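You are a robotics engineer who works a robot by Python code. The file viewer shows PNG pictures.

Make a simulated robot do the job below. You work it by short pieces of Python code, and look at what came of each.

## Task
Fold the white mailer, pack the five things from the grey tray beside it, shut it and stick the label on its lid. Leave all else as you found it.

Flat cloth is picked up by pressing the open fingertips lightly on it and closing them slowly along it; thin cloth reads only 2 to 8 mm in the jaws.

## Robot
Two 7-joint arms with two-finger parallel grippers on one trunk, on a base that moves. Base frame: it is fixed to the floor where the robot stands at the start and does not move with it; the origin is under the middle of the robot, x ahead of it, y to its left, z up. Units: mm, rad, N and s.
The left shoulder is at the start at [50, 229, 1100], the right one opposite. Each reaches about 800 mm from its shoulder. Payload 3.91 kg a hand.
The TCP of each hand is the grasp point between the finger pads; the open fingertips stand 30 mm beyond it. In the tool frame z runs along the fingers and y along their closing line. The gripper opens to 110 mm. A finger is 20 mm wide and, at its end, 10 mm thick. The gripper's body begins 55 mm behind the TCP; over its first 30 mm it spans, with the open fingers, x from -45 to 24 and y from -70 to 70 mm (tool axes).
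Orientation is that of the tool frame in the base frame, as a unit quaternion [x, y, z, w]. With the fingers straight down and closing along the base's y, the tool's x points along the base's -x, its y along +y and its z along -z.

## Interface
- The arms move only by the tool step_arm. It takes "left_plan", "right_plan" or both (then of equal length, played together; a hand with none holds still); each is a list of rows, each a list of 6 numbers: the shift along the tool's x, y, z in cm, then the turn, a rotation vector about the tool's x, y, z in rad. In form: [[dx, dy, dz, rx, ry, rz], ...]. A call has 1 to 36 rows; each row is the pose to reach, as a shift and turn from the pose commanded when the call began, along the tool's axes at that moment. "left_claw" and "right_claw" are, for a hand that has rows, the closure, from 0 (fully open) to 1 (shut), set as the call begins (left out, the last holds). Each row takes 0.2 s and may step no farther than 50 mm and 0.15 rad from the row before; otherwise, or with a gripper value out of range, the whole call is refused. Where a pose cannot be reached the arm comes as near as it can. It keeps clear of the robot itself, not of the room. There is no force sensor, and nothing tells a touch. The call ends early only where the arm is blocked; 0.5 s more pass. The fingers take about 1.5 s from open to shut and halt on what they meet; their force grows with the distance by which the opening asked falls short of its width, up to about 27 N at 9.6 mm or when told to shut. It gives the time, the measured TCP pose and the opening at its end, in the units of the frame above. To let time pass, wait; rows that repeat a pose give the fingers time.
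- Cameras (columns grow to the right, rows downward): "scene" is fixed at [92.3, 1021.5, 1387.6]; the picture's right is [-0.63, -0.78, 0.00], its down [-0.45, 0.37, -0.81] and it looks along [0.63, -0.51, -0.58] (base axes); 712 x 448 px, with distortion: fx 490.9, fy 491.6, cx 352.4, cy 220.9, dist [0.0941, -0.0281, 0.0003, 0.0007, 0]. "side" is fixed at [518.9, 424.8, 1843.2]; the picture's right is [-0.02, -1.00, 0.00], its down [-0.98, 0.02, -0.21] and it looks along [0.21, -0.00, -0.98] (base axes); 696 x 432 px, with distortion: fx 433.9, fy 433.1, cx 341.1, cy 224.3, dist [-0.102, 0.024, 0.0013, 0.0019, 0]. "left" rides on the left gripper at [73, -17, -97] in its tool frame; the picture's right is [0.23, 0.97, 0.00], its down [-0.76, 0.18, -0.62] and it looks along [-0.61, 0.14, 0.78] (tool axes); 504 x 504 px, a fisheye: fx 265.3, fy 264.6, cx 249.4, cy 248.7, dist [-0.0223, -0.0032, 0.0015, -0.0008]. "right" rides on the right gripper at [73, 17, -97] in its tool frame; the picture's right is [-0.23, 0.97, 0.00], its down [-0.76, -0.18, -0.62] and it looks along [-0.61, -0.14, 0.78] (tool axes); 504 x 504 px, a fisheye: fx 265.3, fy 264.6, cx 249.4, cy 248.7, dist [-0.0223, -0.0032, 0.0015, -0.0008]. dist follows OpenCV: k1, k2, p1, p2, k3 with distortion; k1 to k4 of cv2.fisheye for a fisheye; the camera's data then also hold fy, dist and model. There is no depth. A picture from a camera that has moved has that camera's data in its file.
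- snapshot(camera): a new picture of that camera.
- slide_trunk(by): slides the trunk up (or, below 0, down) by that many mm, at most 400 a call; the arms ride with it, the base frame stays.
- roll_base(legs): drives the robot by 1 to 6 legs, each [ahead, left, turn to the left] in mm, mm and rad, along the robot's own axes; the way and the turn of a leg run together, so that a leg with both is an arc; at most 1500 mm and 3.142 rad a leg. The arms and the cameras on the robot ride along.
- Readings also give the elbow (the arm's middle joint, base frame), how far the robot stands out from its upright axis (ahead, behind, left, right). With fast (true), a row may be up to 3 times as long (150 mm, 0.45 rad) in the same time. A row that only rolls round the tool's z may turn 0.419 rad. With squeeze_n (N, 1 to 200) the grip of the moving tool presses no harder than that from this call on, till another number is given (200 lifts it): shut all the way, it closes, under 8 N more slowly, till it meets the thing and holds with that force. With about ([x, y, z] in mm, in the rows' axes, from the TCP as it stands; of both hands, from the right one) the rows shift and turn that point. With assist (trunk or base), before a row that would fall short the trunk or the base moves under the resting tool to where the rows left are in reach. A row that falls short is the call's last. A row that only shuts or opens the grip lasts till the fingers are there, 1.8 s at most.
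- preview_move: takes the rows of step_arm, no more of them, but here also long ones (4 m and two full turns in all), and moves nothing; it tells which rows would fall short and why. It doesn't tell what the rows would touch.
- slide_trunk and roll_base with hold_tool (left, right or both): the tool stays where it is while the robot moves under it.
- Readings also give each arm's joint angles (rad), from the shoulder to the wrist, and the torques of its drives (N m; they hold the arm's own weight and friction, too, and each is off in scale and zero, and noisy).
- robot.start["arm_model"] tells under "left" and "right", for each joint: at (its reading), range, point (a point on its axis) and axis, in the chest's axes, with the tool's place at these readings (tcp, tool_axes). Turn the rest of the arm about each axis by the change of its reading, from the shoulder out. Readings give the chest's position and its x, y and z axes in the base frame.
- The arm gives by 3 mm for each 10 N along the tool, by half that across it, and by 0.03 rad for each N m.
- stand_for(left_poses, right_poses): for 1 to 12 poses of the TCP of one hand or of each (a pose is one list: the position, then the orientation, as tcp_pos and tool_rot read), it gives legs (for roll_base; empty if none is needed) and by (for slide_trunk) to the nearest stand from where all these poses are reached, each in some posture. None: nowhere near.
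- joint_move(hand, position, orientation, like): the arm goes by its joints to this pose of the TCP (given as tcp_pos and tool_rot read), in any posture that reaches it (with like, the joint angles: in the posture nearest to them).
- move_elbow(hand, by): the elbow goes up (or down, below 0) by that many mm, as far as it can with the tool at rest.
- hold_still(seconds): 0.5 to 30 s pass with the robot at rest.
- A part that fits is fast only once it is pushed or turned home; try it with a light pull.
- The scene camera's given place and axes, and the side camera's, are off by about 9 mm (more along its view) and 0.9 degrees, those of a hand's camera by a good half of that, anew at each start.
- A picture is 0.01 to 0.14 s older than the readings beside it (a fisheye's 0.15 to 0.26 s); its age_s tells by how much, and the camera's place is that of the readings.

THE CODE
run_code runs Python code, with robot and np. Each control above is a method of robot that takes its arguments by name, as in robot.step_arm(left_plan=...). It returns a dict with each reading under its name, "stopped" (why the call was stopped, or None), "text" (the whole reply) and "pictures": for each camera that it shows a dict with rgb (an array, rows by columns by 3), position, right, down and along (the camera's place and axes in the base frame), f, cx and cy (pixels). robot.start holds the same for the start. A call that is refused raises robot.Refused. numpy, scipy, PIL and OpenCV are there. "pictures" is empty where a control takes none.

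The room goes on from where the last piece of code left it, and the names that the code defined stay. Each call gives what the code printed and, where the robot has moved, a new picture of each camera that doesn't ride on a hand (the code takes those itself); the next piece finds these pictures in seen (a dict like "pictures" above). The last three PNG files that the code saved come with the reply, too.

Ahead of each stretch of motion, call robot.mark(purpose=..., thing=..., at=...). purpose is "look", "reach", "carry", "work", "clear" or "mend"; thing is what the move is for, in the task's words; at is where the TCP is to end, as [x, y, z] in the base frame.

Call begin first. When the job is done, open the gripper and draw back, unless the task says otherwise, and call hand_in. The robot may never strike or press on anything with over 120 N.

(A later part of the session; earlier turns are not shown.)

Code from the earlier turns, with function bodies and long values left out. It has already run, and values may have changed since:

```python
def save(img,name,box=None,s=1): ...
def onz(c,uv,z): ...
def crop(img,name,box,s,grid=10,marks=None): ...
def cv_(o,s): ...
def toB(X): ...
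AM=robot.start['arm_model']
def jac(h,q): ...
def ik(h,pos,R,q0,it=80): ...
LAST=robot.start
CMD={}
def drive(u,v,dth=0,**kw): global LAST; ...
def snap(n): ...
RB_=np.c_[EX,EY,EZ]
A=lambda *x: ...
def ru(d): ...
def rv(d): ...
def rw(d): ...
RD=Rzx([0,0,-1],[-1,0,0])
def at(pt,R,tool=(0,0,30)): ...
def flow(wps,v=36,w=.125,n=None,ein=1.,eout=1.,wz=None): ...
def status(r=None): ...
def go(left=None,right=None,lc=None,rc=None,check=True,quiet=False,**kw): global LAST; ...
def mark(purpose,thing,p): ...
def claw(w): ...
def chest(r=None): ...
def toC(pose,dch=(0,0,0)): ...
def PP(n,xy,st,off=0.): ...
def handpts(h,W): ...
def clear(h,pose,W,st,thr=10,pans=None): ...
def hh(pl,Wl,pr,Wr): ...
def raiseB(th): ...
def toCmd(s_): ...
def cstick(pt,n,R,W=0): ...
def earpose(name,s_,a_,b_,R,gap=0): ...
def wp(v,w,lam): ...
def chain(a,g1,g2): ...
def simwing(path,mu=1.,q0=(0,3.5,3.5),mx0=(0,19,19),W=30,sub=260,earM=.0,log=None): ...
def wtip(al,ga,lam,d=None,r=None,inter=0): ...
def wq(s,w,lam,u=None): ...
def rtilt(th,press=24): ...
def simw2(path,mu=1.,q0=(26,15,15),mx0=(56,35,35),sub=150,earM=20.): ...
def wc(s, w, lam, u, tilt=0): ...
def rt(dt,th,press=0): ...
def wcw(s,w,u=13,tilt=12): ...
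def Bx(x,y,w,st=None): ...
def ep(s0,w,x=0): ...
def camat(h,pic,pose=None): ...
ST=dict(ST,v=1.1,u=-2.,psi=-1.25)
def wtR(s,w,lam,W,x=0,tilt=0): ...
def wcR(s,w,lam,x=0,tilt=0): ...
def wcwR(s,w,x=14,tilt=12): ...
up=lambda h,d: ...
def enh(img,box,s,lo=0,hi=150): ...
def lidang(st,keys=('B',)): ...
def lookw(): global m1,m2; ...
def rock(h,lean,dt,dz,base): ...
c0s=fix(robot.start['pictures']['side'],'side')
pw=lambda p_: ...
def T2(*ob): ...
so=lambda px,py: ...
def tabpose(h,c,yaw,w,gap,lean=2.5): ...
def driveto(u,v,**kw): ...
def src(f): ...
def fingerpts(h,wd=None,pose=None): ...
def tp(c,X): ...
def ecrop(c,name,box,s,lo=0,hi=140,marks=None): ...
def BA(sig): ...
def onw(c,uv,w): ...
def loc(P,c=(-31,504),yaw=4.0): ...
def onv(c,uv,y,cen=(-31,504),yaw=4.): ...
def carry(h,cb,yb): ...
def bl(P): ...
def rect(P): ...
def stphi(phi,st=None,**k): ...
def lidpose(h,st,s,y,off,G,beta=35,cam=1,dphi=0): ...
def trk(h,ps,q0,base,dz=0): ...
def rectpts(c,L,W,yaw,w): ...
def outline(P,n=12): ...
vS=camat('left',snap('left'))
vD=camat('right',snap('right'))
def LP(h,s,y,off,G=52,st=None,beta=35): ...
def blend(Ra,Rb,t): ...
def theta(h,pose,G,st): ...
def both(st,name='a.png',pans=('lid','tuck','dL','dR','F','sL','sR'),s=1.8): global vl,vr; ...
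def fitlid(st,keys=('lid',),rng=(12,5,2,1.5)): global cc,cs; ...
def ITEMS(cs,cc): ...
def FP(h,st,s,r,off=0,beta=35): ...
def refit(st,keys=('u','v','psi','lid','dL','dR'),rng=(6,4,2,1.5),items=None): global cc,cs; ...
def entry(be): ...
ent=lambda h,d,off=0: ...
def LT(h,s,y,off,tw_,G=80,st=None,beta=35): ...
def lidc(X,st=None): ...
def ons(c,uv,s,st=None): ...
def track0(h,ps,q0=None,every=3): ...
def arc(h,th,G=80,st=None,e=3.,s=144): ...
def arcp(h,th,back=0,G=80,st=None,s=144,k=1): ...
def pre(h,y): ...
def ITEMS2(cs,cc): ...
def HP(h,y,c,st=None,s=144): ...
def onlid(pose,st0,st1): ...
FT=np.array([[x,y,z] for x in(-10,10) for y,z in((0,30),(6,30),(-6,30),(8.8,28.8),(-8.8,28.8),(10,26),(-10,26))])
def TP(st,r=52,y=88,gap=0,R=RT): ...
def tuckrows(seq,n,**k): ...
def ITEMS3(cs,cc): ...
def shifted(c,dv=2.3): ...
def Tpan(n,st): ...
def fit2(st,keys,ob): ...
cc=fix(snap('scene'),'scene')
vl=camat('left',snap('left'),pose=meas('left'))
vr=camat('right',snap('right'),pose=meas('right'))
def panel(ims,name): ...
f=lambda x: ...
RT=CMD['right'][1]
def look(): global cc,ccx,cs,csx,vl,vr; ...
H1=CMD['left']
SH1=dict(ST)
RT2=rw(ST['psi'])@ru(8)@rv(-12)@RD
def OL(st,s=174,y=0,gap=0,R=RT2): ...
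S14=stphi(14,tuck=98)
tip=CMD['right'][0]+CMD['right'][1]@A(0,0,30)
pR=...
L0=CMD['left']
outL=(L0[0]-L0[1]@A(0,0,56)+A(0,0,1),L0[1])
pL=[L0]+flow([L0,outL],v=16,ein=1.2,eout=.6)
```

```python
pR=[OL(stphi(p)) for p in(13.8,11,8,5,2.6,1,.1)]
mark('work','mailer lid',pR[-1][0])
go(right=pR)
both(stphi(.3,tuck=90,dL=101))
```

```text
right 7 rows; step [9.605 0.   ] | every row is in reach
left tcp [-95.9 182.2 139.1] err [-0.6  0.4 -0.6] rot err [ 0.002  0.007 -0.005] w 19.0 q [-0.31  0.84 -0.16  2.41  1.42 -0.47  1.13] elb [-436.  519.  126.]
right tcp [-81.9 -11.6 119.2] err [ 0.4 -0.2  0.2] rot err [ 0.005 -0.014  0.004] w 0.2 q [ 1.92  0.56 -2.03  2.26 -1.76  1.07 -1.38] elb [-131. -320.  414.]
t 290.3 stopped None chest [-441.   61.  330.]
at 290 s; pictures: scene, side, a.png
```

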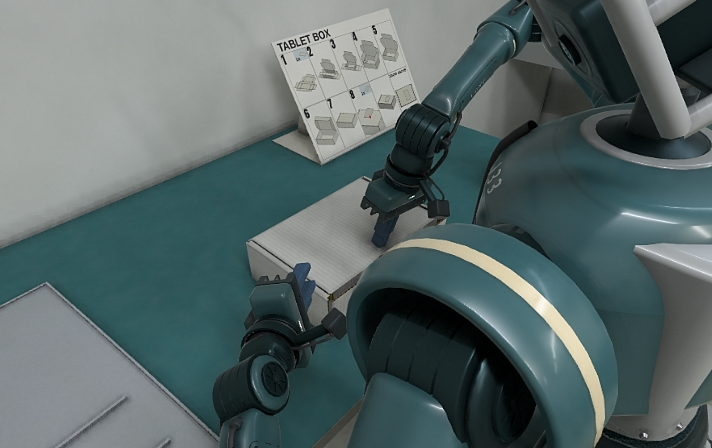

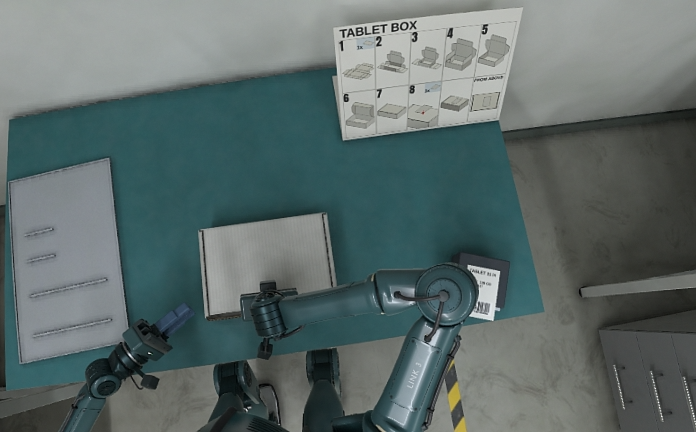

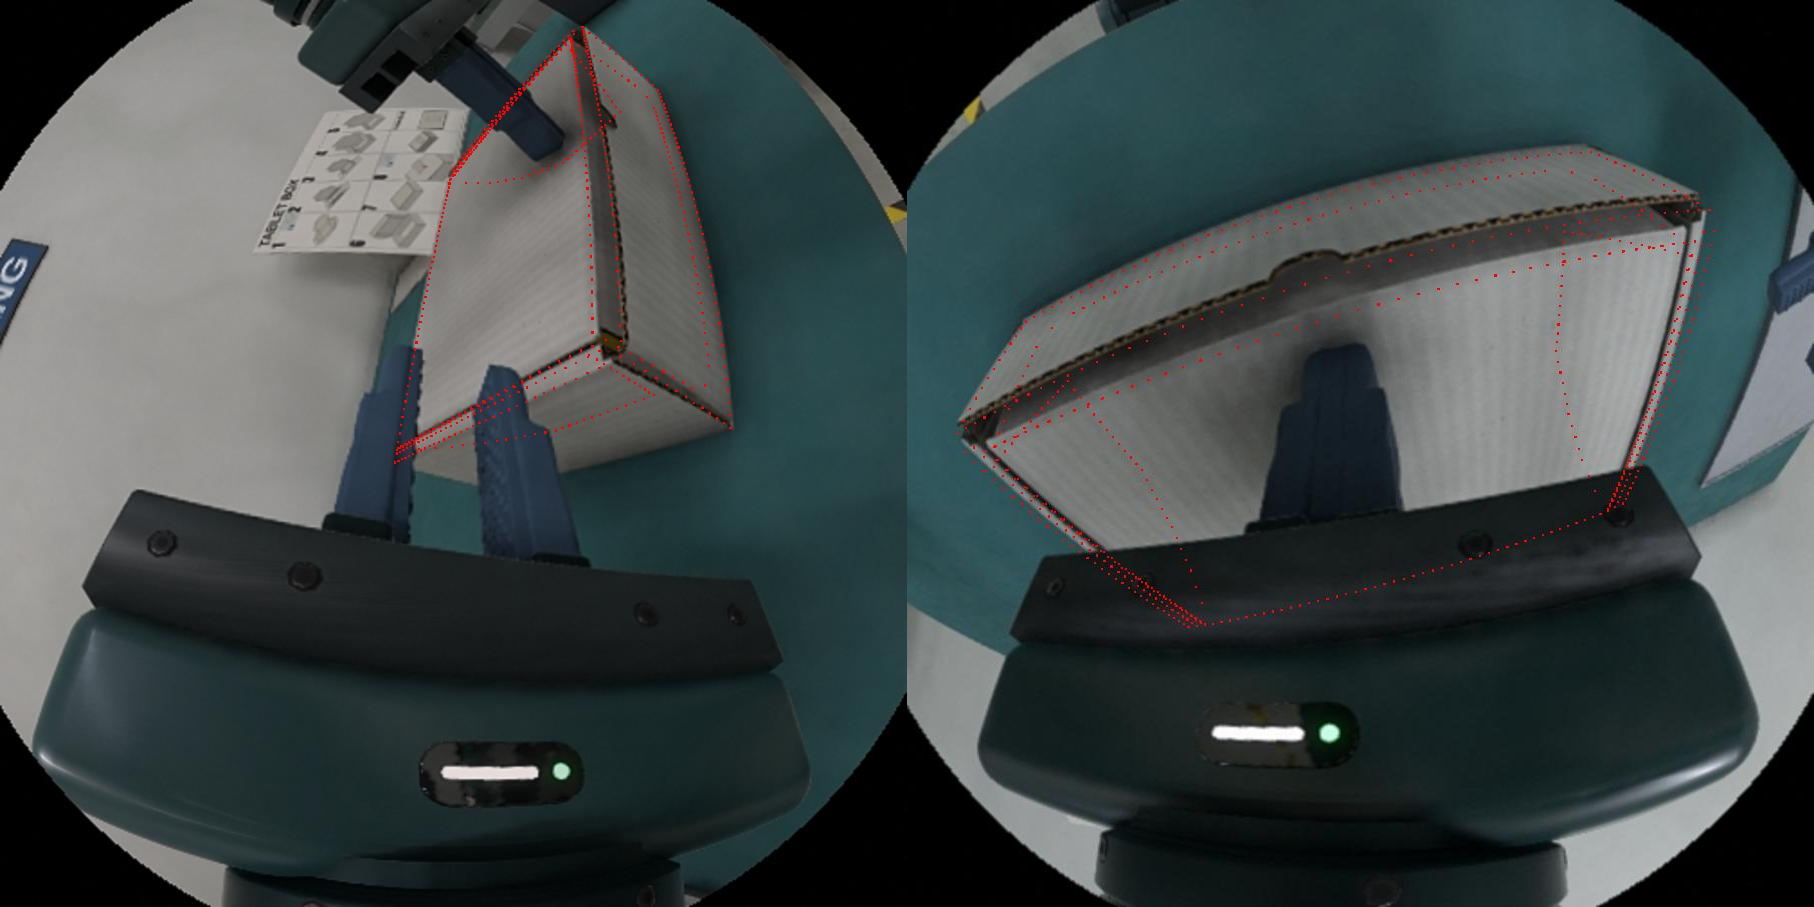

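```python
e_=cv_((0,60),5);f_=cv_((435,240),10);Sx=shifted(c0s)
LB=[]
for n,a,b in[('near L',(407,122),(252,745)),('near R',(84,210),(587,810)),('far R',(195,765),(654,311)),('far L',(491,771),(326,248)),('bar near L',(479,266),(219,630)),('bar far L',(481,312),(222,598)),('bar near R',(66,342),(648,710)),('disp top FL',(540,312),(190,585)),('disp top BL',(622,886),(250,122)),('disp bot FL',(700,232),(110,588))]:
    X,res=T2((vD,e_(*a)),(Sx,f_(*b)));print(n,X,res);LB.append(X)
LB=np.array(LB);nc=LB[:2].mean(0);fc=LB[2:4].mean(0);ax=(fc-nc);print('near',nc,'far',fc,'len',np.linalg.norm(ax),'heading',np.degrees(np.arctan2(ax[1],ax[0])),'width',np.linalg.norm(LB[0]-LB[1]),np.linalg.norm(LB[2]-LB[3]))
ax/=np.linalg.norm(ax);print('bar/dispenser along',((LB[4:]-nc)@ax).round(1))
cs=snap('side');crop(cs['rgb'],'a.png',(335,10,525,145),6,grid=0)
vl=snap('left');crop(vl['rgb'],'b.png',(130,50,270,150),7,grid=0)
```

```text
near L [-178.6 -422.1   71.8] [array([ 0., -0.]), array([ 0., -0.])]
near R [-205.1 -495.1   71.2] [array([0., 0.]), array([-0.,  0.])]
far R [ -96.8 -533.7   73.5] [array([-0.2, -0.2]), array([-0.1, -0.1])]
far L [ -70.9 -460.7   73.8] [array([-0.2, -0.1]), array([-0.1, -0.1])]
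bar near L [-151.7 -420.2   70.1] [array([-0.2, -0.7]), array([-0. , -0.3])]
bar far L [-144.7 -421.6   72.4] [array([-0.3, -0.7]), array([-0. , -0.3])]
bar near R [-185.9 -513.9   70.4] [array([0. , 0.3]), array([-0. ,  0.1])]
disp top FL [-140.4 -417.4   63.2] [array([-0.4, -1. ]), array([-0.1, -0.4])]
disp top BL [ -39.3 -449.8   71.2] [array([-0.4, -0.1]), array([-0.1, -0.1])]
disp bot FL [-139.6 -416.1   -5.4] [array([0.2, 0.4]), array([0. , 0.2])]
near [-191.85 -458.6    71.5 ] far [ -83.85 -497.2    73.65] len 114.71086478620933 heading -19.66726588291242 width 77.663440562468 77.45902142423442
bar/dispenser along [ 24.9  32.   24.2  34.4 140.7  33.5]
at 290 s; pictures: a.png, b.png
```

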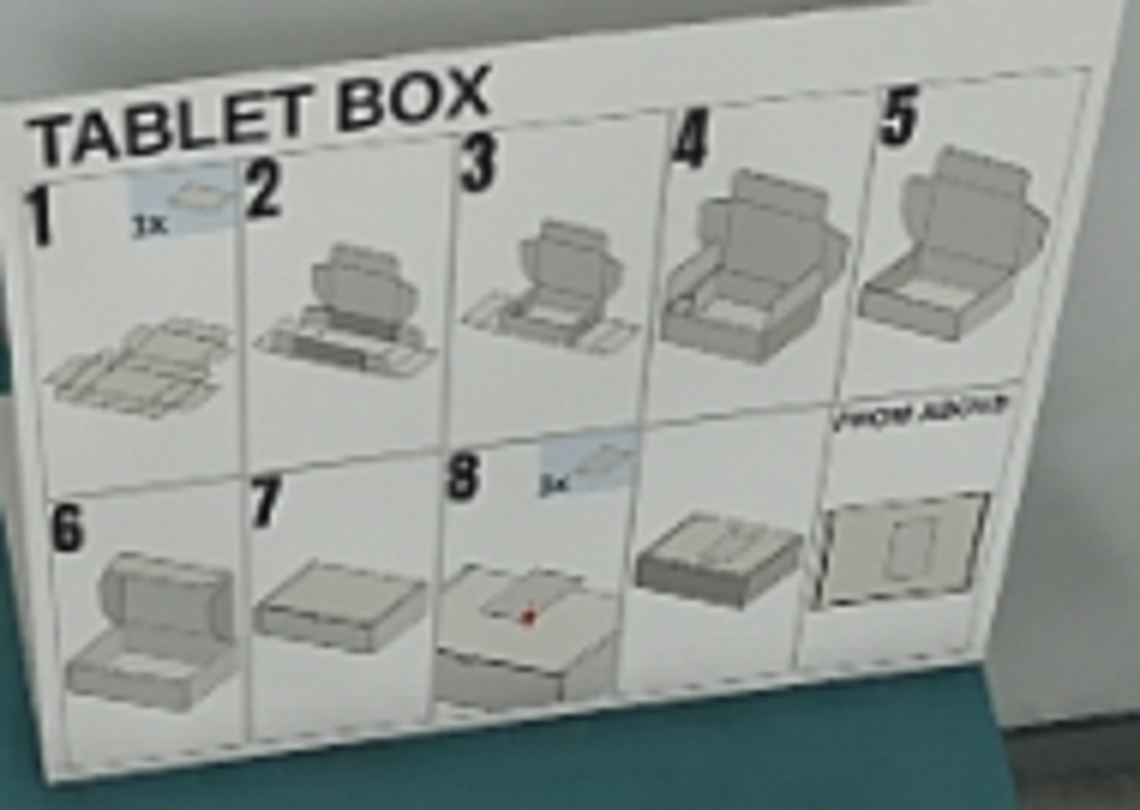

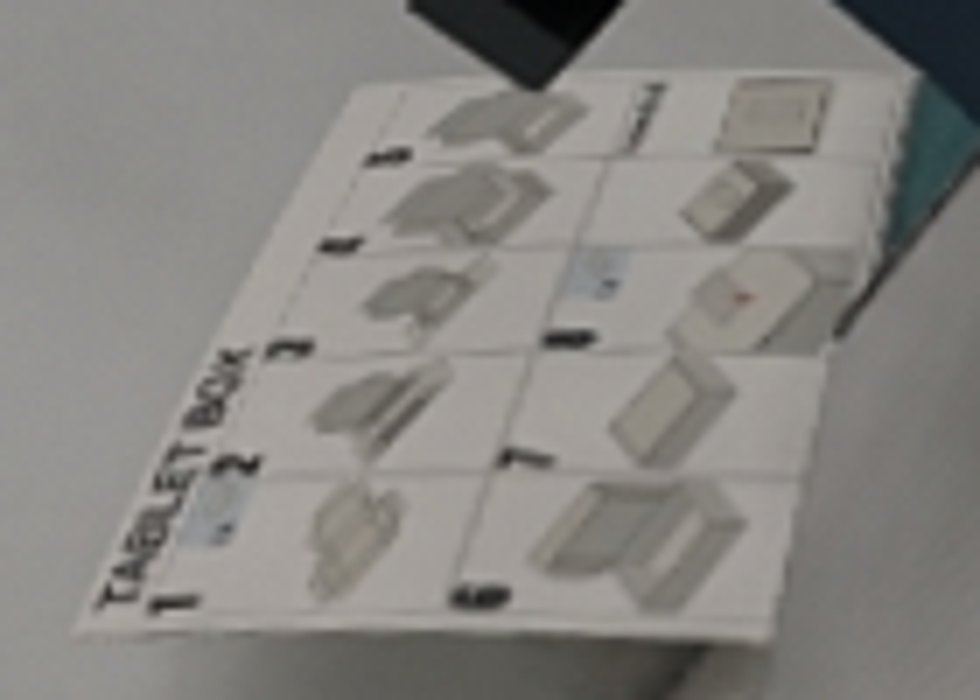

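```python
print('crate',toB(onz(vS,(47,280),0)).round(),'stool',toB(onz(vS,(14,268),0)).round(),'start',toB([0,0,0]).round())
LH=-19.7;LN=A(-191.9,-458.6,72.5)
def Rlab(head,side=1,pitch=0):
    z=rw(head)@A(np.cos(np.radians(pitch)),0,-np.sin(np.radians(pitch)));x=side*(rw(head)@A(0,1,0));return np.c_[x,np.cross(z,x),z]
qR=LAST['right_joint angles'];qL=LAST['left_joint angles']
for base in[(-540,-20),(-600,-20),(-600,-90),(-640,-50)]:
  for side in(1,-1):
    for de in(0,20):
        d=A(base[0]+440,base[1]-61,0)
        Rk=Rlab(LH+de,side);pk=at(LN+rw(LH)@A(18,0,0),Rk);pre_=at(LN+rw(LH+de)@A(-25,0,0),Rk)
        Rq_=Rlab(-1.2+de,side,6);pq_=at(Bx(-36,0,101),Rq_)
        st_=(CMD['right'][0]+d+A(0,0,40),CMD['right'][1])
        q,m,e,el=trk('right',flow([st_,at(A(-225,-300,150),blend(st_[1],Rk,.6)),pre_,pk]),qR,base)
        q2,m2,e2,el2=trk('right',flow([pk,at(LN+A(0,10,50),Rk),at(A(-120,-200,125),blend(Rk,Rq_,.6)),pq_]),q,base)
        print(base,side,de,q.round(2),m,e,el,'|',q2.round(2),m2,e2,el2)
```

```text
crate [-1302. -1336.  -778.] stool [-1679. -1313.  -778.] start [-709. -512. -778.]
(-540, -20) 1 0 [ 2.54  2.57 -2.57  2.32 -2.6   0.09 -1.97] 0.0 250.7 [ -80. -407. -219.] | [ 2.97  2.57 -2.57  2.51 -2.86  1.04 -0.55] 0.0 483.3 [  22. -407. -253.]
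(-540, -20) 1 20 [ 0.5   1.67 -1.7   2.05 -1.45 -1.22 -1.98] 0.0 163.8 [  42. -539.    8.] | [ 1.4   0.34 -2.14  2.01 -0.39 -1.45 -2.67] 0.03 0.0 [ 342. -317.  -61.]
(-540, -20) -1 0 [ 0.84  1.66 -2.08  2.51 -2.86  1.87 -2.62] 0.0 264.9 [  37. -539.   -1.] | [ 1.79 -0.28 -2.5   1.86 -2.71  1.75 -2.06] 0.0 253.3 [ 342. -133.   48.]
(-540, -20) -1 20 [-1.15  2.57 -0.48  2.17 -2.86  2.01 -0.7 ] 0.0 306.8 [ 290. -406.   88.] | [-1.15  2.57  0.61  2.31 -2.86  2.01 -1.95] 0.0 299.4 [ 300. -388.   93.]
(-600, -20) 1 0 [ 2.75  2.57 -2.57  2.27 -2.86  0.25 -1.64] 0.0 196.5 [ -31. -407. -241.] | [ 2.97  2.57 -2.57  2.51 -2.86  1.03 -0.49] 0.0 495.1 [  22. -407. -253.]
(-600, -20) 1 20 [ 0.82  1.59 -1.85  1.97 -1.36 -1.06 -2.01] 0.0 68.1 [  57. -539.  -14.] | [ 1.44  0.33 -2.12  1.83 -0.36 -1.27 -2.62] 0.13 0.0 [ 345. -314.  -49.]
(-600, -20) -1 0 [ 1.31  1.56 -2.36  2.51 -2.86  1.64 -2.63] 0.0 232.9 [  64. -539.  -18.] | [ 1.76 -0.2  -2.5   1.7  -2.8   1.58 -2.16] 0.0 225.5 [ 349. -156.   40.]
(-600, -20) -1 20 [-1.15  2.57 -0.46  2.1  -2.86  2.01 -0.87] 0.0 304.5 [ 290. -405.   87.] | [-1.15  2.57  0.6   2.15 -2.86  1.77 -2.  ] 0.0 297.1 [ 300. -388.   93.]
(-600, -90) 1 0 [ 1.79  0.59 -2.57  2.34 -2.86  1.99  1.33] 0.0 227.1 [ 311. -392.   42.] | [ 1.64 -0.29 -2.36  1.48 -2.8   1.58  0.8 ] 0.0 100.4 [ 343. -126.    6.]
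(-600, -90) 1 20 [ 2.53  2.57 -2.57  2.2  -2.27  0.06 -1.97] 0.0 229.0 [ -81. -407. -218.] | [ 2.97  2.57 -2.57  2.51 -2.86  0.92 -0.88] 0.0 547.9 [  22. -407. -253.]
(-600, -90) -1 0 [ 1.8   0.58 -2.57  2.35 -2.86  2.   -1.8 ] 0.0 148.4 [ 312. -390.   43.] | [ 1.68 -0.33 -2.41  1.48 -2.74  1.56 -2.29] 0.0 103.0 [ 339. -116.   16.]
(-600, -90) -1 20 [ 1.27  1.66 -2.44  2.51 -2.86  1.54 -2.66] 0.0 287.6 [  32. -539.  -10.] | [ 1.86 -0.35 -2.57  1.68 -2.86  1.33 -1.97] 0.0 317.6 [ 331. -114.   67.]
(-640, -50) 1 0 [ 1.05  1.41 -1.99  2.47 -2.86  1.62  0.46] 0.0 221.4 [ 105. -532.  -41.] | [ 1.66 -0.19 -2.4   1.48 -2.86  1.47  0.82] 0.0 207.7 [ 352. -158.   12.]
(-640, -50) 1 20 [ 2.58  2.57 -2.57  2.02 -2.05 -0.03 -2.03] 0.0 133.9 [ -71. -407. -224.] | [ 2.97  2.57 -2.57  2.51 -2.86  0.88 -0.96] 0.0 523.2 [  22. -407. -253.]
(-640, -50) -1 0 [ 1.77  0.91 -2.57  2.22 -2.86  1.74 -2.08] 0.0 61.6 [ 248. -467.   23.] | [ 1.69 -0.23 -2.46  1.48 -2.81  1.46 -2.27] 0.0 83.3 [ 349. -147.   21.]
(-640, -50) -1 20 [ 0.93  1.65 -1.94  2.51 -2.86  1.24 -2.56] 0.0 288.6 [  42. -540.   -3.] | [ 1.86 -0.24 -2.57  1.64 -2.86  1.24 -1.92] 0.0 248.7 [ 341. -144.   69.]
at 290 s; pictures: none, as the robot has not moved
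```

```python
print(np.round(qR,2))
def best(h,pose,base,dz=0,n=25):
    rng=np.random.default_rng(1);lo,hi=np.array(AM[h]['range']).T;out=[];ch_=toB(LAST['chest position'])
    p,R=toC(pose,(base[0]-ch_[0],base[1]-ch_[1],dz))
    for i in range(n):
        q,e,er,el=ik(h,p,R,rng.uniform(lo,hi),it=60)
        if e<2 and er<.01 and not any(np.abs(q-o[0]).max()<.5 for o in out): out.append((q,el,np.minimum(q-lo,hi-q).min()))
    return sorted(out,key=lambda o:-o[2])[:3]
for base,dz in[((-600,-20),0),((-680,-100),0),((-640,-60),-120)]:
  for side in(1,-1):
    de=12
    pk=at(LN+rw(LH)@A(18,0,0),Rlab(LH+de,side));pq_=at(Bx(-36,0,101),Rlab(-1.2+de,side,6))
    print(base,dz,side)
    for n,p in(('  pick',pk),('  lay ',pq_)):
        for q,el,m in best('right',p,base,dz): print(n,q.round(2),el.round(),round(m,2))
```

```text
[ 1.92  0.56 -2.03  2.26 -1.76  1.07 -1.38]
(-600, -20) 0 1
  pick [-0.58  0.43  0.4   2.03  0.21 -0.01  1.92] [ -88. -365. -243.] 0.48
  pick [ 0.61  1.54 -1.63  2.03  1.97  1.17  0.96] [  65. -538.  -24.] 0.48
  pick [ 0.4   1.54 -1.42  2.04 -1.17 -1.16 -2.18] [  64. -538.  -25.] 0.48
  lay  [ 0.34  0.13 -0.84  1.79  2.4   0.84 -0.57] [ 164. -254. -288.] 0.46
  lay  [ 1.43  0.24 -2.11  1.79 -0.25 -1.44 -2.63] [ 351. -287.  -52.] 0.37
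  lay  [ 0.17 -0.06 -0.62  1.79 -0.73 -0.66  2.29] [ 117. -199. -302.] 0.34
(-600, -20) 0 -1
  pick [-0.58  0.43  0.4   2.03  0.2  -0.01 -1.21] [ -88. -365. -242.] 0.48
  pick [-0.19  1.54 -0.81  2.03  1.96  1.14 -2.19] [  59. -538.  -28.] 0.48
  pick [-0.59  0.43  0.4   2.03 -0.52 -0.01 -0.48] [ -88. -367. -242.] 0.48
  lay  [ 0.78  0.35 -1.36  1.79 -0.6  -1.16 -0.11] [ 262. -317. -209.] 0.72
  lay  [ 0.23  0.02 -0.71  1.79 -0.74 -0.74 -0.73] [ 135. -223. -299.] 0.42
  lay  [ 0.18 -0.04 -0.64  1.79  2.41  0.68  2.31] [ 121. -204. -301.] 0.36
(-680, -100) 0 1
  pick [-0.27  0.25  0.19  1.99 -0.07 -0.2   1.93] [ -10. -310. -294.] 0.52
  pick [ 0.74  1.26 -1.57  1.99 -0.93 -1.14 -2.49] [ 126. -519.  -83.] 0.51
  pick [-0.23  0.1   0.29  1.99  0.57 -0.24  1.17] [  -1. -264. -304.] 0.5
  lay  [ 1.4  -0.03 -2.05  1.29 -0.14 -1.18 -2.64] [ 353. -201.  -61.] 0.36
  lay  [ 0.6  -0.12 -0.87  1.29  2.32  0.76 -0.4 ] [ 233. -176. -245.] 0.28
  lay  [ 0.48 -0.25 -0.66  1.29 -0.91 -0.62  2.56] [ 201. -141. -257.] 0.15
(-680, -100) 0 -1
  pick [-0.27  0.25  0.19  1.99 -0.07 -0.2  -1.22] [ -10. -310. -294.] 0.52
  pick [ 0.55  1.26 -1.34  1.99 -0.95 -1.09  0.61] [ 113. -518.  -95.] 0.52
  pick [ 1.07  1.24 -1.95  1.99 -0.89 -1.22  0.72] [ 149. -517.  -63.] 0.52
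  lay  [ 0.94  0.04 -1.39  1.29 -0.55 -1.01 -0.01] [ 303. -222. -179.] 0.44
  lay  [ 0.6  -0.12 -0.88  1.29 -0.82 -0.76 -0.4 ] [ 233. -176. -245.] 0.28
  lay  [ 0.44 -0.29 -0.59  1.29  2.2   0.58  2.5 ] [ 191. -129. -258.] 0.11
(-640, -60) -120 1
  pick [-0.13  0.08  0.57  2.32  0.66 -0.73  1.19] [  26. -264. -308.] 0.2
  pick [-0.35  0.47  0.41  2.32  0.26 -0.51  1.91] [ -26. -377. -262.] 0.2
  pick [-0.75  1.17  0.35  2.32  2.5   0.7   0.17] [ -13. -518.  -96.] 0.2
  lay  [ 1.84  0.1  -2.14  1.75  0.16 -1.31 -2.58] [ 352. -242.   72.] 0.42
  lay  [ 0.57 -0.1  -0.73  1.75 -0.52 -1.01  2.25] [ 227. -184. -251.] 0.3
  lay  [ 0.63 -0.04 -0.8   1.75  2.65  1.05 -0.8 ] [ 243. -202. -242.] 0.22
(-640, -60) -120 -1
  pick [ 0.06 -0.18  0.73  2.32  0.76 -0.95 -2.29] [  84. -187. -306.] 0.2
  pick [-0.29  0.36  0.45  2.32  0.41 -0.56 -1.47] [ -15. -346. -280.] 0.2
  pick [-0.38  1.89 -0.4   2.32  2.38  1.18 -2.29] [ 100. -526.   76.] 0.2
  lay  [ 1.49  0.23 -1.76  1.75 -0.05 -1.33  0.17] [ 355. -282.  -28.] 0.64
  lay  [ 1.    0.19 -1.22  1.75 -0.32 -1.24 -0.34] [ 312. -270. -161.] 0.6
at 290 s; pictures: none, as the robot has not moved
```

```python
B2=(-620,-40);ch0=toB(LAST['chest position']);dB=A(B2[0]-ch0[0],B2[1]-ch0[1],0);ch2=ch0+dB
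def fkB(h,q,ch=ch2):
    p,R,_,ps=jac(h,q);cp,cR=chest();M=RB_.T@cR;return ch+M@p,M@R,[ch+M@x for x in ps]
upR=(CMD['right'][0]+A(-4,0,62),CMD['right'][1])
qu,_,_,_=ik('right',*toC(upR),qR,it=10)
de=5
Rk=Rlab(LH+de,-1);prek=at(LN+rw(LH+de)@A(-30,0,0),Rk);pk=at(LN+rw(LH)@A(18,0,0),Rk)
for seed in([.8,1.4,-1.6,2.05,-1.,-1.15,.6],[.3,1.4,-1.2,2.05,-1.1,-1.1,.6],[1.1,1.4,-1.9,2.05,-1.,-1.2,.7]):
    qk,e,er,el=ik('right',*toC(prek,dB),seed,it=10);print('goal',qk.round(2),round(e,1),(ch2+el).round())
    print('   ',[fkB('right',qu+(qk-qu)*t)[0].round().tolist() for t in np.linspace(0,1,7)])
qk,_,_,_=ik('right',*toC(prek,dB),[.8,1.4,-1.6,2.05,-1.,-1.15,.6],it=10)
for t in np.linspace(0,1,11):
    p,R,ps=fkB('right',qu+(qk-qu)*t);X=np.concatenate(list(handpts('right',30).values()))@R.T+p;on=X[X[:,0]>-215]
    Dl=(X-LN)@rw(LH);near=np.linalg.norm(np.maximum(0,np.c_[-Dl[:,0],np.abs(Dl[:,1])-60,Dl[:,2]]),axis=1).min()
    print(round(t,1),p.round(),'low over table',on[:,2].min().round() if len(on) else '-','to dispenser',round(near),'elb',ps[3].round(),clear('right',(p,R),30,stphi(0,tuck=90,dL=100),thr=25,pans=['lid','F','oR']).replace('table','(t)'))
Rq_=Rlab(-1.2+de,-1,7);pq_=at(Bx(-36,0,102),Rq_)
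def trk0(h,ps,q0,dB):
    q=np.array(q0);lo,hi=np.array(AM[h]['range']).T
    for i,p in enumerate(ps):
        q,e,er,el=ik(h,*toC(p,dB),q,it=10)
        if i%3==0 or i==len(ps)-1:print(i,q.round(2),(ch0+dB+el).round(),np.minimum(q-lo,hi-q).min().round(2),round(e,1))
    return q
trk0('right',flow([prek,pk,at(LN+A(0,10,45),Rk),at(A(-130,-230,125),blend(Rk,Rq_,.6)),pq_]),qk,dB)
RP=rw(-1.2)@ru(-22)@rv(-18)@RD
stL=(CMD['left'][0]+dB,CMD['left'][1])
trk0('left',flow([stL,at(A(-90,70,170),blend(stL[1],RP,.7)),at(Bx(35,0,120),RP),at(Bx(45,-30,88),RP),at(Bx(-50,30,88),RP)]),qL,dB)
print(hh(at(Bx(35,0,88),RP),0,pq_,1))
```

```text
goal [ 0.63  1.47 -1.72  2.18 -1.05 -1.4   0.76] 0.0 [-542. -575.  287.]
    [[-266.0, -113.0, 181.0], [-284.0, -63.0, 161.0], [-266.0, -48.0, 167.0], [-222.0, -85.0, 164.0], [-184.0, -177.0, 136.0], [-189.0, -306.0, 95.0], [-250.0, -443.0, 72.0]]
goal [ 0.18  1.46 -1.25  2.18 -1.07 -1.36  0.73] 0.0 [-554. -575.  280.]
    [[-266.0, -113.0, 181.0], [-290.0, -51.0, 166.0], [-270.0, -35.0, 179.0], [-220.0, -79.0, 175.0], [-183.0, -180.0, 139.0], [-192.0, -312.0, 93.0], [-250.0, -443.0, 72.0]]
goal [ 0.92  1.46 -2.03  2.18 -1.03 -1.43  0.77] 0.0 [-533. -575.  291.]
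    [[-266.0, -113.0, 181.0], [-280.0, -71.0, 158.0], [-262.0, -58.0, 159.0], [-221.0, -93.0, 157.0], [-184.0, -180.0, 133.0], [-188.0, -306.0, 96.0], [-250.0, -443.0, 72.0]]
0.0 [-266. -113.  181.] low over table - to dispenser 276 elb [-330. -426.  449.] 
0.1 [-280.  -80.  164.] low over table - to dispenser 280 elb [-329. -449.  409.] 
0.2 [-283.  -57.  161.] low over table - to dispenser 288 elb [-337. -470.  371.] 
0.3 [-273.  -47.  165.] low over table 197.0 to dispenser 245 elb [-352. -490.  336.] 
0.4 [-250.  -56.  168.] low over table 167.0 to dispenser 201 elb [-374. -508.  307.] 
0.5 [-222.  -85.  164.] low over table 131.0 to dispenser 170 elb [-400. -525.  285.] 
0.6 [-196. -134.  150.] low over table 93.0 to dispenser 155 elb [-429. -539.  270.] 
0.7 [-181. -200.  128.] low over table 58.0 to dispenser 107 elb [-460. -552.  263.] 
0.8 [-184. -279.  102.] low over table 71.0 to dispenser 62 elb [-491. -562.  263.] 
0.9 [-207. -362.   82.] low over table 50.0 to dispenser 28 elb [-519. -570.  272.] body:(t) 10
1.0 [-250. -443.   72.] low over table - to dispenser 28 elb [-543. -576.  287.] body:(t) 2, wrist:(t) 25
0 [ 0.65  1.46 -1.7   2.15 -1.02 -1.36  0.76] [-539. -575.  285.] 0.37 0.0
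3 [ 0.73  1.49 -1.63  2.29 -0.89 -1.32  0.59] [-540. -576.  295.] 0.22 0.0
6 [ 0.79  1.21 -1.59  2.34 -0.76 -1.39  0.31] [-479. -552.  240.] 0.18 0.0
9 [ 0.86  0.88 -1.56  2.25 -0.63 -1.45  0.11] [-409. -496.  192.] 0.27 0.0
12 [ 0.91  0.56 -1.54  2.03 -0.54 -1.46  0.02] [-353. -417.  163.] 0.48 0.0
15 [ 0.95  0.26 -1.53  1.69 -0.49 -1.37  0.02] [-321. -329.  154.] 0.64 0.0
16 [ 0.96  0.21 -1.52  1.64 -0.49 -1.35  0.02] [-318. -315.  154.] 0.62 0.0
0 [-0.24  0.85 -0.16  2.41  1.37 -0.52  1.2 ] [-600.  420.  125.] 0.1 0.0
3 [ 0.35  0.88 -0.36  2.25  1.35 -0.95  1.3 ] [-482.  424.  147.] 0.26 0.0
6 [ 0.84  0.72 -0.61  1.9   1.33 -1.31  1.1 ] [-379.  384.  182.] 0.62 0.0
9 [ 1.15  0.42 -0.85  1.4   1.18 -1.44  0.83] [-301.  303.  223.] 0.57 0.0
12 [ 1.23  0.12 -0.97  0.93  1.07 -1.3   0.68] [-274.  211.  238.] 0.52 0.0
15 [ 1.06  0.41 -0.95  1.5   1.06 -1.4   0.89] [-311.  298.  198.] 0.61 0.0
16 [ 1.04  0.46 -0.94  1.56  1.07 -1.41  0.91] [-318.  311.  195.] 0.6 0.0
12.661412694383843
at 290 s; pictures: none, as the robot has not moved
```

```python
RP=rw(-38)@rv(-28)@RD
parkL=at(A(-5,255,150),RP)
pL=flow([CMD['left'],at(A(-62,205,150),blend(CMD['left'][1],RP,.45)),parkL],v=36,w=.13)
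print([clear('left',p,19,stphi(0,tuck=90,dL=100),thr=12) for p in pL],hh(at(Bx(35,0,88),RP),0,pq_,1))
trk0('left',flow([(parkL[0]+dB,RP),at(Bx(35,0,120),RP),at(Bx(45,-30,88),RP),at(Bx(-50,30,88),RP)]),track0('left',pL),dB)
pR=flow([CMD['right'],upR],v=24,ein=1.6)
mark('clear','mailer lid',upR[0])
go(pL,pR,lc=1)
look();ST.update(lid=91.7,tuck=90,dL=100)
ecrop(cs,'a.png',(180,195,360,335),6,hi=210);ecrop(vr,'b.png',(20,90,480,330),2.4,hi=190);ecrop(cc,'c.png',(230,165,480,345),4.2,hi=220)
```

```text
['', '', '', '', '', '', '', '', '', '', '', '', '', '', '', ''] 29.114402613609045
0 [-0.29  0.87 -0.15  2.42  1.43 -0.49  1.11] elb [-431.  525.  130.] 0.0
3 [-0.13  1.05 -0.12  2.41  1.52 -0.67  0.99] elb [-390.  558.  172.] 0.0
6 [ 0.13  1.14 -0.2   2.36  1.56 -0.9   0.83] elb [-354.  570.  200.] 0.0
9 [ 0.41  1.12 -0.35  2.31  1.51 -1.16  0.65] elb [-316.  566.  208.] 0.0
12 [ 0.66  1.04 -0.5   2.26  1.38 -1.4   0.48] elb [-276.  553.  211.] 0.0
15 [ 0.81  0.97 -0.63  2.23  1.24 -1.56  0.32] elb [-245.  540.  215.] 0.0
0 [ 0.84  0.93 -0.65  2.18  1.22 -1.58  0.31] [-413.  429.  212.] 0.34 0.0
3 [ 1.01  0.64 -0.78  1.81  1.09 -1.58  0.2 ] [-344.  363.  206.] 0.42 0.0
6 [ 1.15  0.37 -0.88  1.39  0.99 -1.49  0.1 ] [-296.  285.  220.] 0.52 0.0
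9 [ 1.2   0.1  -0.95  1.    0.91 -1.32  0.04] [-277.  204.  227.] 0.5 0.0
12 [ 1.02  0.38 -0.93  1.55  0.91 -1.45  0.23] [-313.  290.  188.] 0.56 0.0
13 [ 1.    0.42 -0.92  1.62  0.92 -1.46  0.24] [-320.  302.  185.] 0.55 0.0
left 16 rows; step [9.07  0.121] | right 16 rows; step [18.318  0.   ] | every row is in reach
left tcp [-14.9 263.  174.6] err [ 1.2 -0.6 -1.9] rot err [-0.001  0.008  0.002] w 0.0 q [ 0.81  0.97 -0.63  2.22  1.24 -1.57  0.32] elb [-243.  540.  216.]
right tcp [-86.4 -12.2 181.3] err [-0.1 -0.7  0.3] rot err [ 0.005 -0.014  0.004] w 0.2 q [ 2.04  0.6  -1.91  2.27 -1.55  1.16 -1.46] elb [-149. -326.  440.]
t 294.0 stopped None chest [-440.   61.  330.]
at 294 s; pictures: scene, side, a.png, b.png, c.png
```

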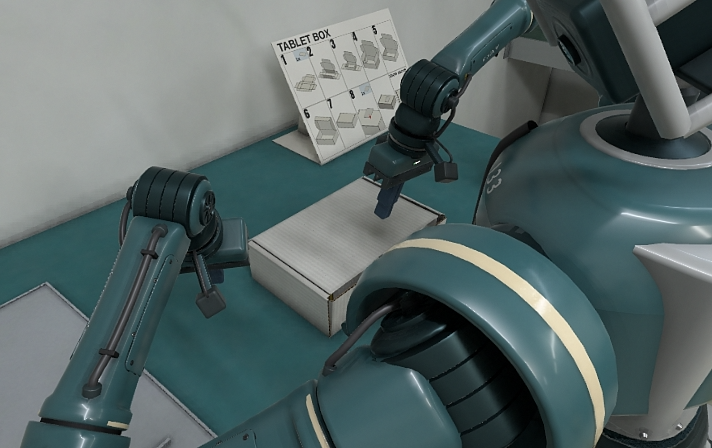

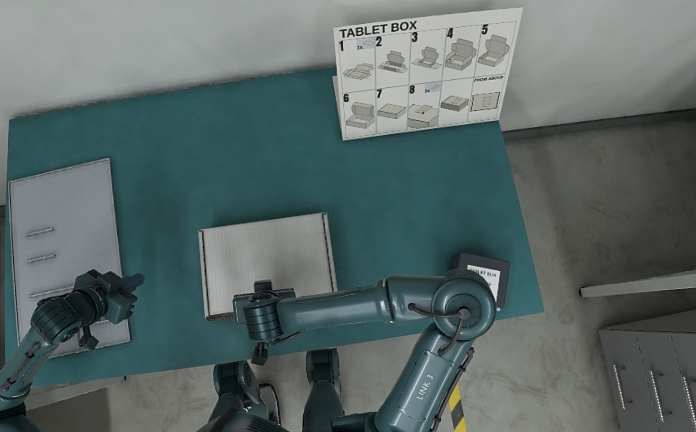

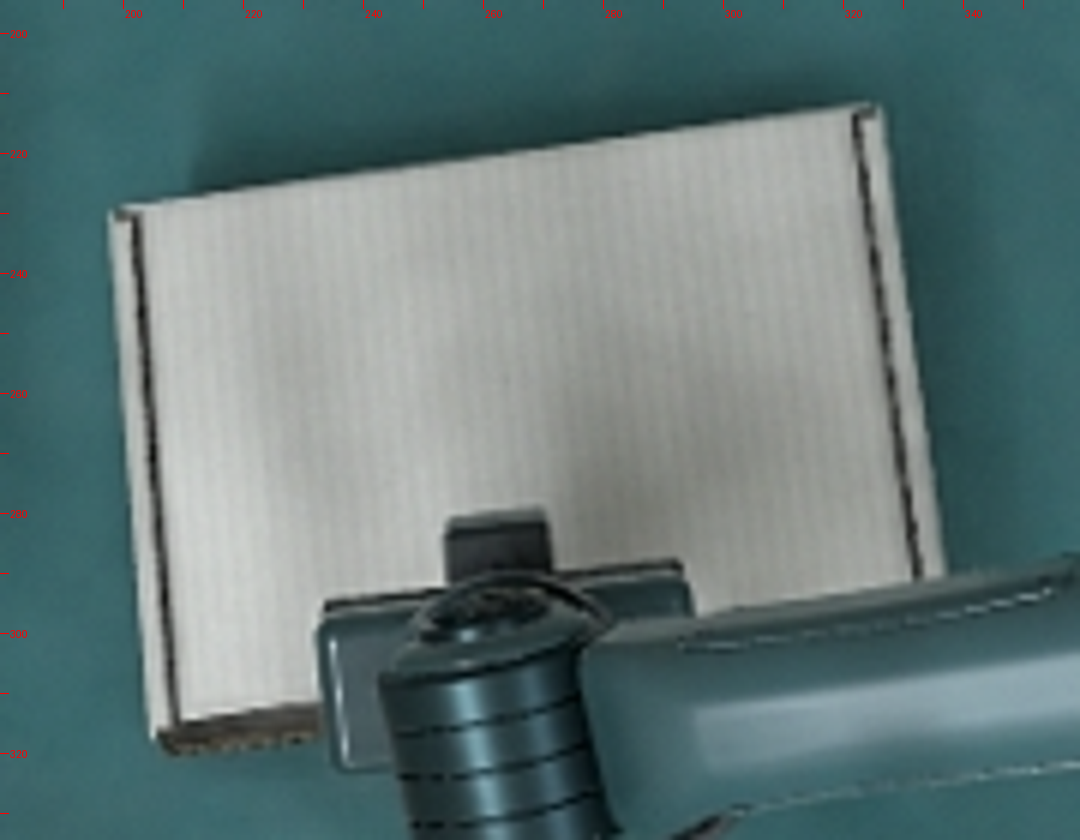

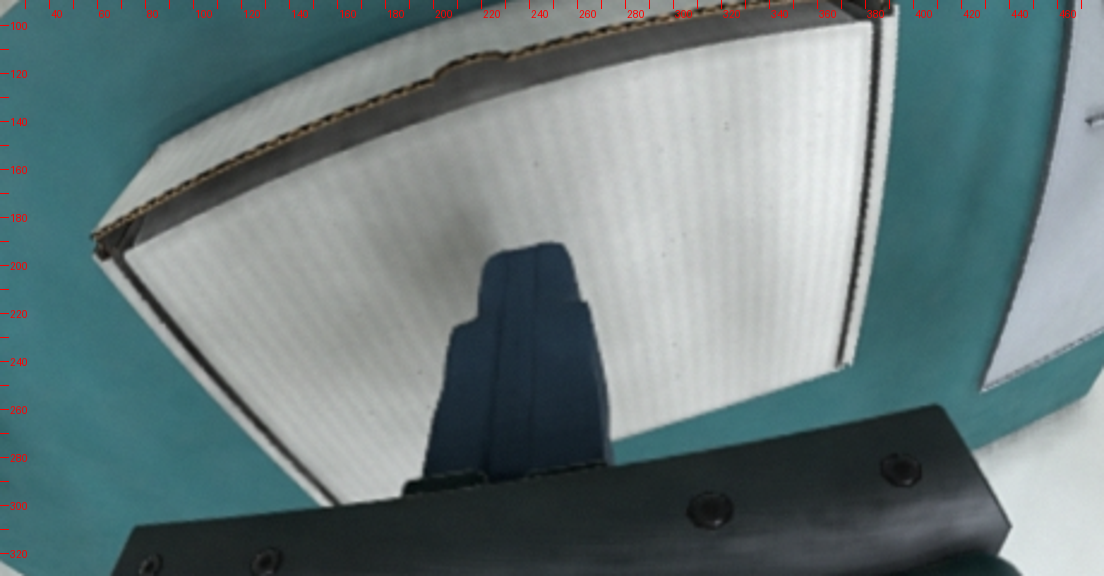

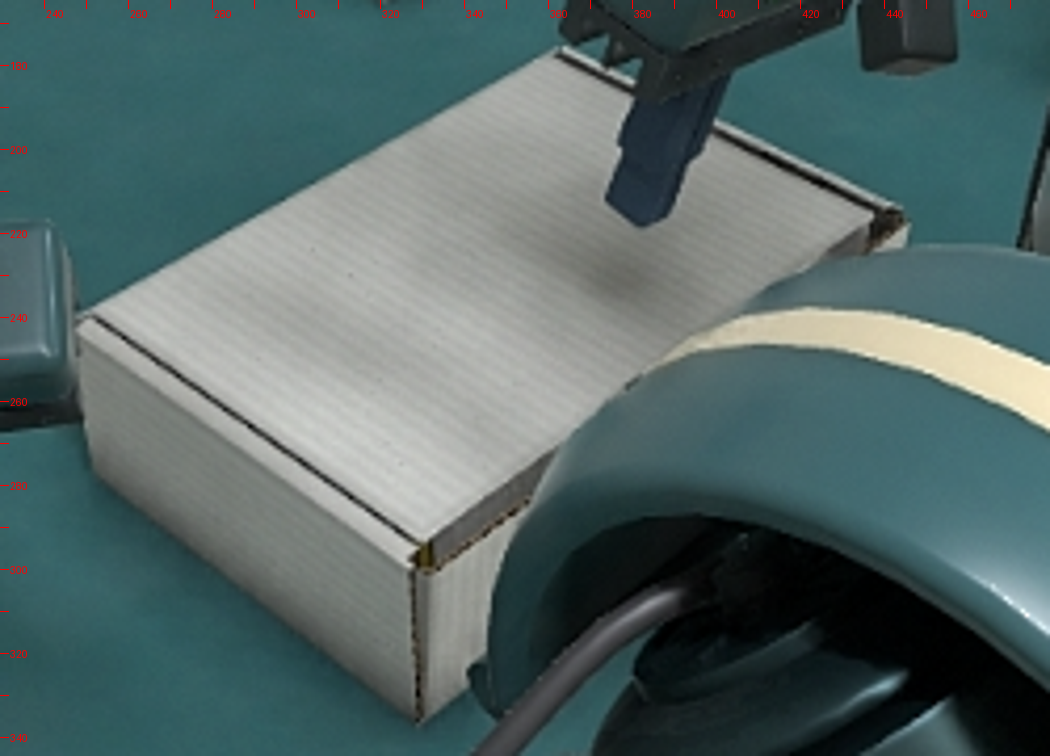

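```python
import inspect
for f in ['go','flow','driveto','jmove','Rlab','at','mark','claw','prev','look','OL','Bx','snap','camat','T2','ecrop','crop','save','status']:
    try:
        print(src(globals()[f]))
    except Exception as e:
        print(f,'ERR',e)
status()
```

```text
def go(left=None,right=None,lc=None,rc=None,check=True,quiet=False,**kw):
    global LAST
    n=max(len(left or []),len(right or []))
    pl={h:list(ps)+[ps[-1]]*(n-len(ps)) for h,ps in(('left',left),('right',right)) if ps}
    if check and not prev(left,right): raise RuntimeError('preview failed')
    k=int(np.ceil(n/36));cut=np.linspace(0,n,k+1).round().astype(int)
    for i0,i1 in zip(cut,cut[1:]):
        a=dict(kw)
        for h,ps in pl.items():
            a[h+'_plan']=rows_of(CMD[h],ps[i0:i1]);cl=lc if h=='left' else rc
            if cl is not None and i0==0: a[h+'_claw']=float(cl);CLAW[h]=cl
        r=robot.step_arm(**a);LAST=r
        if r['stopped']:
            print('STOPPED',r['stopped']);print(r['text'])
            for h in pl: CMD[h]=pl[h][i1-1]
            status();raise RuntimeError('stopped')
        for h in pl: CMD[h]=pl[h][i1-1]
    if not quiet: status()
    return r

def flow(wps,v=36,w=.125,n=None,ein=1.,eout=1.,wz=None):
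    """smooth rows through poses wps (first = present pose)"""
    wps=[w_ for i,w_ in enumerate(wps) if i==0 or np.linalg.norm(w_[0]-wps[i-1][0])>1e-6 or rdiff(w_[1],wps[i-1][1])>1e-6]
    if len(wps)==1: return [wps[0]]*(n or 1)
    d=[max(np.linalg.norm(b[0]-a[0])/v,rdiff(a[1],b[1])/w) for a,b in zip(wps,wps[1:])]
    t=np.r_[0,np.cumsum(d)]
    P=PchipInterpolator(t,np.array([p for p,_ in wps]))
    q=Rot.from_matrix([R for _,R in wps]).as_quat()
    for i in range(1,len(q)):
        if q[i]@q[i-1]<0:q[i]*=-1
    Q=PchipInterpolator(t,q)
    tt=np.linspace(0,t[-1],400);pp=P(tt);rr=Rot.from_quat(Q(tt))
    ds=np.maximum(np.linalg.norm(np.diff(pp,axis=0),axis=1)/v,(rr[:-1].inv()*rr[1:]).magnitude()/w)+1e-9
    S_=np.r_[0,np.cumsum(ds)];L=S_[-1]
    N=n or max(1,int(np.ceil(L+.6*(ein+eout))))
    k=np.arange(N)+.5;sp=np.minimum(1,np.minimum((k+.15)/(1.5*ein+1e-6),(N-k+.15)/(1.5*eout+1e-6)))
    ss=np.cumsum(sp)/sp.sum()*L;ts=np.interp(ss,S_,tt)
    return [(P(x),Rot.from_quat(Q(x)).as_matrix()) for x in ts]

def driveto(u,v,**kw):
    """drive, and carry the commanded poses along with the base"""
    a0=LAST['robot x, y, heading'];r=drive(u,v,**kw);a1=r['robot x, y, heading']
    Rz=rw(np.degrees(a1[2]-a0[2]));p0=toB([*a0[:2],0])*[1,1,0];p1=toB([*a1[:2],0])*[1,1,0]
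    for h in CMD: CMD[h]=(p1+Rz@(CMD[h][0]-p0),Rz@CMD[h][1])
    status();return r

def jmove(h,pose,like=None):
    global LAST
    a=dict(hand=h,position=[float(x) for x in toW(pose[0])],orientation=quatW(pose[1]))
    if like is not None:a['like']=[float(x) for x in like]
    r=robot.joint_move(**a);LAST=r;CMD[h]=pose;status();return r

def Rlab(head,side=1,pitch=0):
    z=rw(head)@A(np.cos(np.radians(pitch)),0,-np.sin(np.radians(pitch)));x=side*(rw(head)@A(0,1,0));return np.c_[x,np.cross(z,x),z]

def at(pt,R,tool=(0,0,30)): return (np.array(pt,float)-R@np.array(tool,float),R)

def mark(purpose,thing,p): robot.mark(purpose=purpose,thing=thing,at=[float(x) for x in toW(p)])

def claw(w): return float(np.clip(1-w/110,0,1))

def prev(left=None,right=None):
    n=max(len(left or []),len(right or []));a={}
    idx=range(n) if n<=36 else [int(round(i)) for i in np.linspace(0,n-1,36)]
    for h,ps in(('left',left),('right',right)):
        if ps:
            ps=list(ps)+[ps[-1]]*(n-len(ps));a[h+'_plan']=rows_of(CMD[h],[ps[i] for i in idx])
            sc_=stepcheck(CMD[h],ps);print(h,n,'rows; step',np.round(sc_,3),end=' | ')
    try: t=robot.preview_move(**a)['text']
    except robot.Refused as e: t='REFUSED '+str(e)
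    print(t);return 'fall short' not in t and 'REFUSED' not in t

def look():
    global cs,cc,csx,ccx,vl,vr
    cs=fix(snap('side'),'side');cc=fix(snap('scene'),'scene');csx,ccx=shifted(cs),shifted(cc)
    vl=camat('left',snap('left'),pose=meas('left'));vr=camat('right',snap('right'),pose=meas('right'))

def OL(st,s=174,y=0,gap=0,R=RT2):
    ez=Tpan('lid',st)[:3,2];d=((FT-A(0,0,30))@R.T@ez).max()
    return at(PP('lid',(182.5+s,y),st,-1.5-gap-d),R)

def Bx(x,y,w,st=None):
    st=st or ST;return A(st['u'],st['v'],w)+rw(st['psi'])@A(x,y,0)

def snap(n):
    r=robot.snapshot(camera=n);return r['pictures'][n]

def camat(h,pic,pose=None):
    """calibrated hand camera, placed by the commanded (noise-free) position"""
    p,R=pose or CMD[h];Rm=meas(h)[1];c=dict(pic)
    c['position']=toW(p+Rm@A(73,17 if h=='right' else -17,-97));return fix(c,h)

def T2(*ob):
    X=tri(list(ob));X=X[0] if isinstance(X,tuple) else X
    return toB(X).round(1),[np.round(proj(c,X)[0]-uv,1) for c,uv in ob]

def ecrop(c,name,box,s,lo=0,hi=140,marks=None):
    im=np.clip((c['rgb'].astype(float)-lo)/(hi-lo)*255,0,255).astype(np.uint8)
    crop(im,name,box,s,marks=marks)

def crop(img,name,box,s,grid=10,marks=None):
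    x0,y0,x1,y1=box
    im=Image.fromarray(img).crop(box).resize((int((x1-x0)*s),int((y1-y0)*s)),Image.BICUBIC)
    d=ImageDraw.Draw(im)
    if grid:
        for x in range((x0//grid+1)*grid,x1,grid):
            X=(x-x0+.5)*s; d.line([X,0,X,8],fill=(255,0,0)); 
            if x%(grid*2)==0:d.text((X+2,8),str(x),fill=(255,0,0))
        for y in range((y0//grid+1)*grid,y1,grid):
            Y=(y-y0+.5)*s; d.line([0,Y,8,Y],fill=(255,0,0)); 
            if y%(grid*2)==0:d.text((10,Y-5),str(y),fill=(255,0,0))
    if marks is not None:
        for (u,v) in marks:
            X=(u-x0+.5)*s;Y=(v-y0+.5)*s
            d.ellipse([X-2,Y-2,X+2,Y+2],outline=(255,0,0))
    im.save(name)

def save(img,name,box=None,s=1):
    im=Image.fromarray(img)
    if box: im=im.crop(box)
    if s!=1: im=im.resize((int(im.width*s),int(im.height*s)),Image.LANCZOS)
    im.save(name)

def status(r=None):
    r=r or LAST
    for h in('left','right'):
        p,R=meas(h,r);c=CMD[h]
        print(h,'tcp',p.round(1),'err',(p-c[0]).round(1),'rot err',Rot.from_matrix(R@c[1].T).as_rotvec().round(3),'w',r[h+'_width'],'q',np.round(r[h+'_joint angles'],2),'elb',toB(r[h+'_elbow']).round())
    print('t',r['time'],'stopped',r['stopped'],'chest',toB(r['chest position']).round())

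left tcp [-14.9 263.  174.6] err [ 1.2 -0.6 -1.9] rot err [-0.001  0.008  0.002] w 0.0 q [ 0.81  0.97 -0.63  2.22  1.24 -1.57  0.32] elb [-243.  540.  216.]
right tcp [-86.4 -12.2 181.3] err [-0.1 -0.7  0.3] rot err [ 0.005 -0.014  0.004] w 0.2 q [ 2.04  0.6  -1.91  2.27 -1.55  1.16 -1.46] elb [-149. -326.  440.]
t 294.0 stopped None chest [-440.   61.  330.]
at 294 s; pictures: none, as the robot has not moved
```

```python
look()
save(cs['rgb'],'a.png',s=2)
save(cc['rgb'],'b.png',s=2)
print(LN,LH,B2)
for n in ['Rk','prek','pk','pq_']:
    print(n,globals().get(n))
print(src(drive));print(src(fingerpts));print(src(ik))
```

```text
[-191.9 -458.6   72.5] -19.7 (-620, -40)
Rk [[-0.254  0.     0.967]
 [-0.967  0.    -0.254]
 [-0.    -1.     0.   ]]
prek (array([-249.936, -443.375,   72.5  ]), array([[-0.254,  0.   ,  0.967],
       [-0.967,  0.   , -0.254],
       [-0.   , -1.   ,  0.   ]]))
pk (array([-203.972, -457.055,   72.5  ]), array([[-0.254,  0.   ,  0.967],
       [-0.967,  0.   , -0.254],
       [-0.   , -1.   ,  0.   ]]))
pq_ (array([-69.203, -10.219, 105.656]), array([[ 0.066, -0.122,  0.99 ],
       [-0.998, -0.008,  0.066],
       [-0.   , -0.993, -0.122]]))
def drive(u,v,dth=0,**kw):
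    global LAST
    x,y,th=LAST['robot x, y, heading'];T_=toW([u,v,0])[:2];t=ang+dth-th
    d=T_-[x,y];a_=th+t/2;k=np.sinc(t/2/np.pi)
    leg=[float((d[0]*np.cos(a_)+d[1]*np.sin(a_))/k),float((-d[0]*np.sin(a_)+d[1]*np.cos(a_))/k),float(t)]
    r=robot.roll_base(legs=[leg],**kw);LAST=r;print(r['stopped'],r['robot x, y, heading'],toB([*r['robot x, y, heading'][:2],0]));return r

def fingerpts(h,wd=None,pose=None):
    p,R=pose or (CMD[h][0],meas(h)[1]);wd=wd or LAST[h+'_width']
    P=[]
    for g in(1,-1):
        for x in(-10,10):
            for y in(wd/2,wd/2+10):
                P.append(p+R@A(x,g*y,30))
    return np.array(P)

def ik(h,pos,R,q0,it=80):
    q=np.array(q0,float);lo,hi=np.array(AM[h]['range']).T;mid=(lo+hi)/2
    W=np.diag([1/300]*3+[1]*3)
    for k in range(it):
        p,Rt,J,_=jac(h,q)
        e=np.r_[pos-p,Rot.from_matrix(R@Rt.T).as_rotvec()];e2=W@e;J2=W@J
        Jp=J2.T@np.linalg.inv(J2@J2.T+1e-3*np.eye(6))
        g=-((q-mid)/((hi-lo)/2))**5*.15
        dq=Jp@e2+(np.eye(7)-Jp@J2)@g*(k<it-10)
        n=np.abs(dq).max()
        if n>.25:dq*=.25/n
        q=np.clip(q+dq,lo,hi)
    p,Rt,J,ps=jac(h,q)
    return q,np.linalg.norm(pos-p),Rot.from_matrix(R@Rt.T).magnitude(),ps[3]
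at 294 s; pictures: a.png, b.png
```

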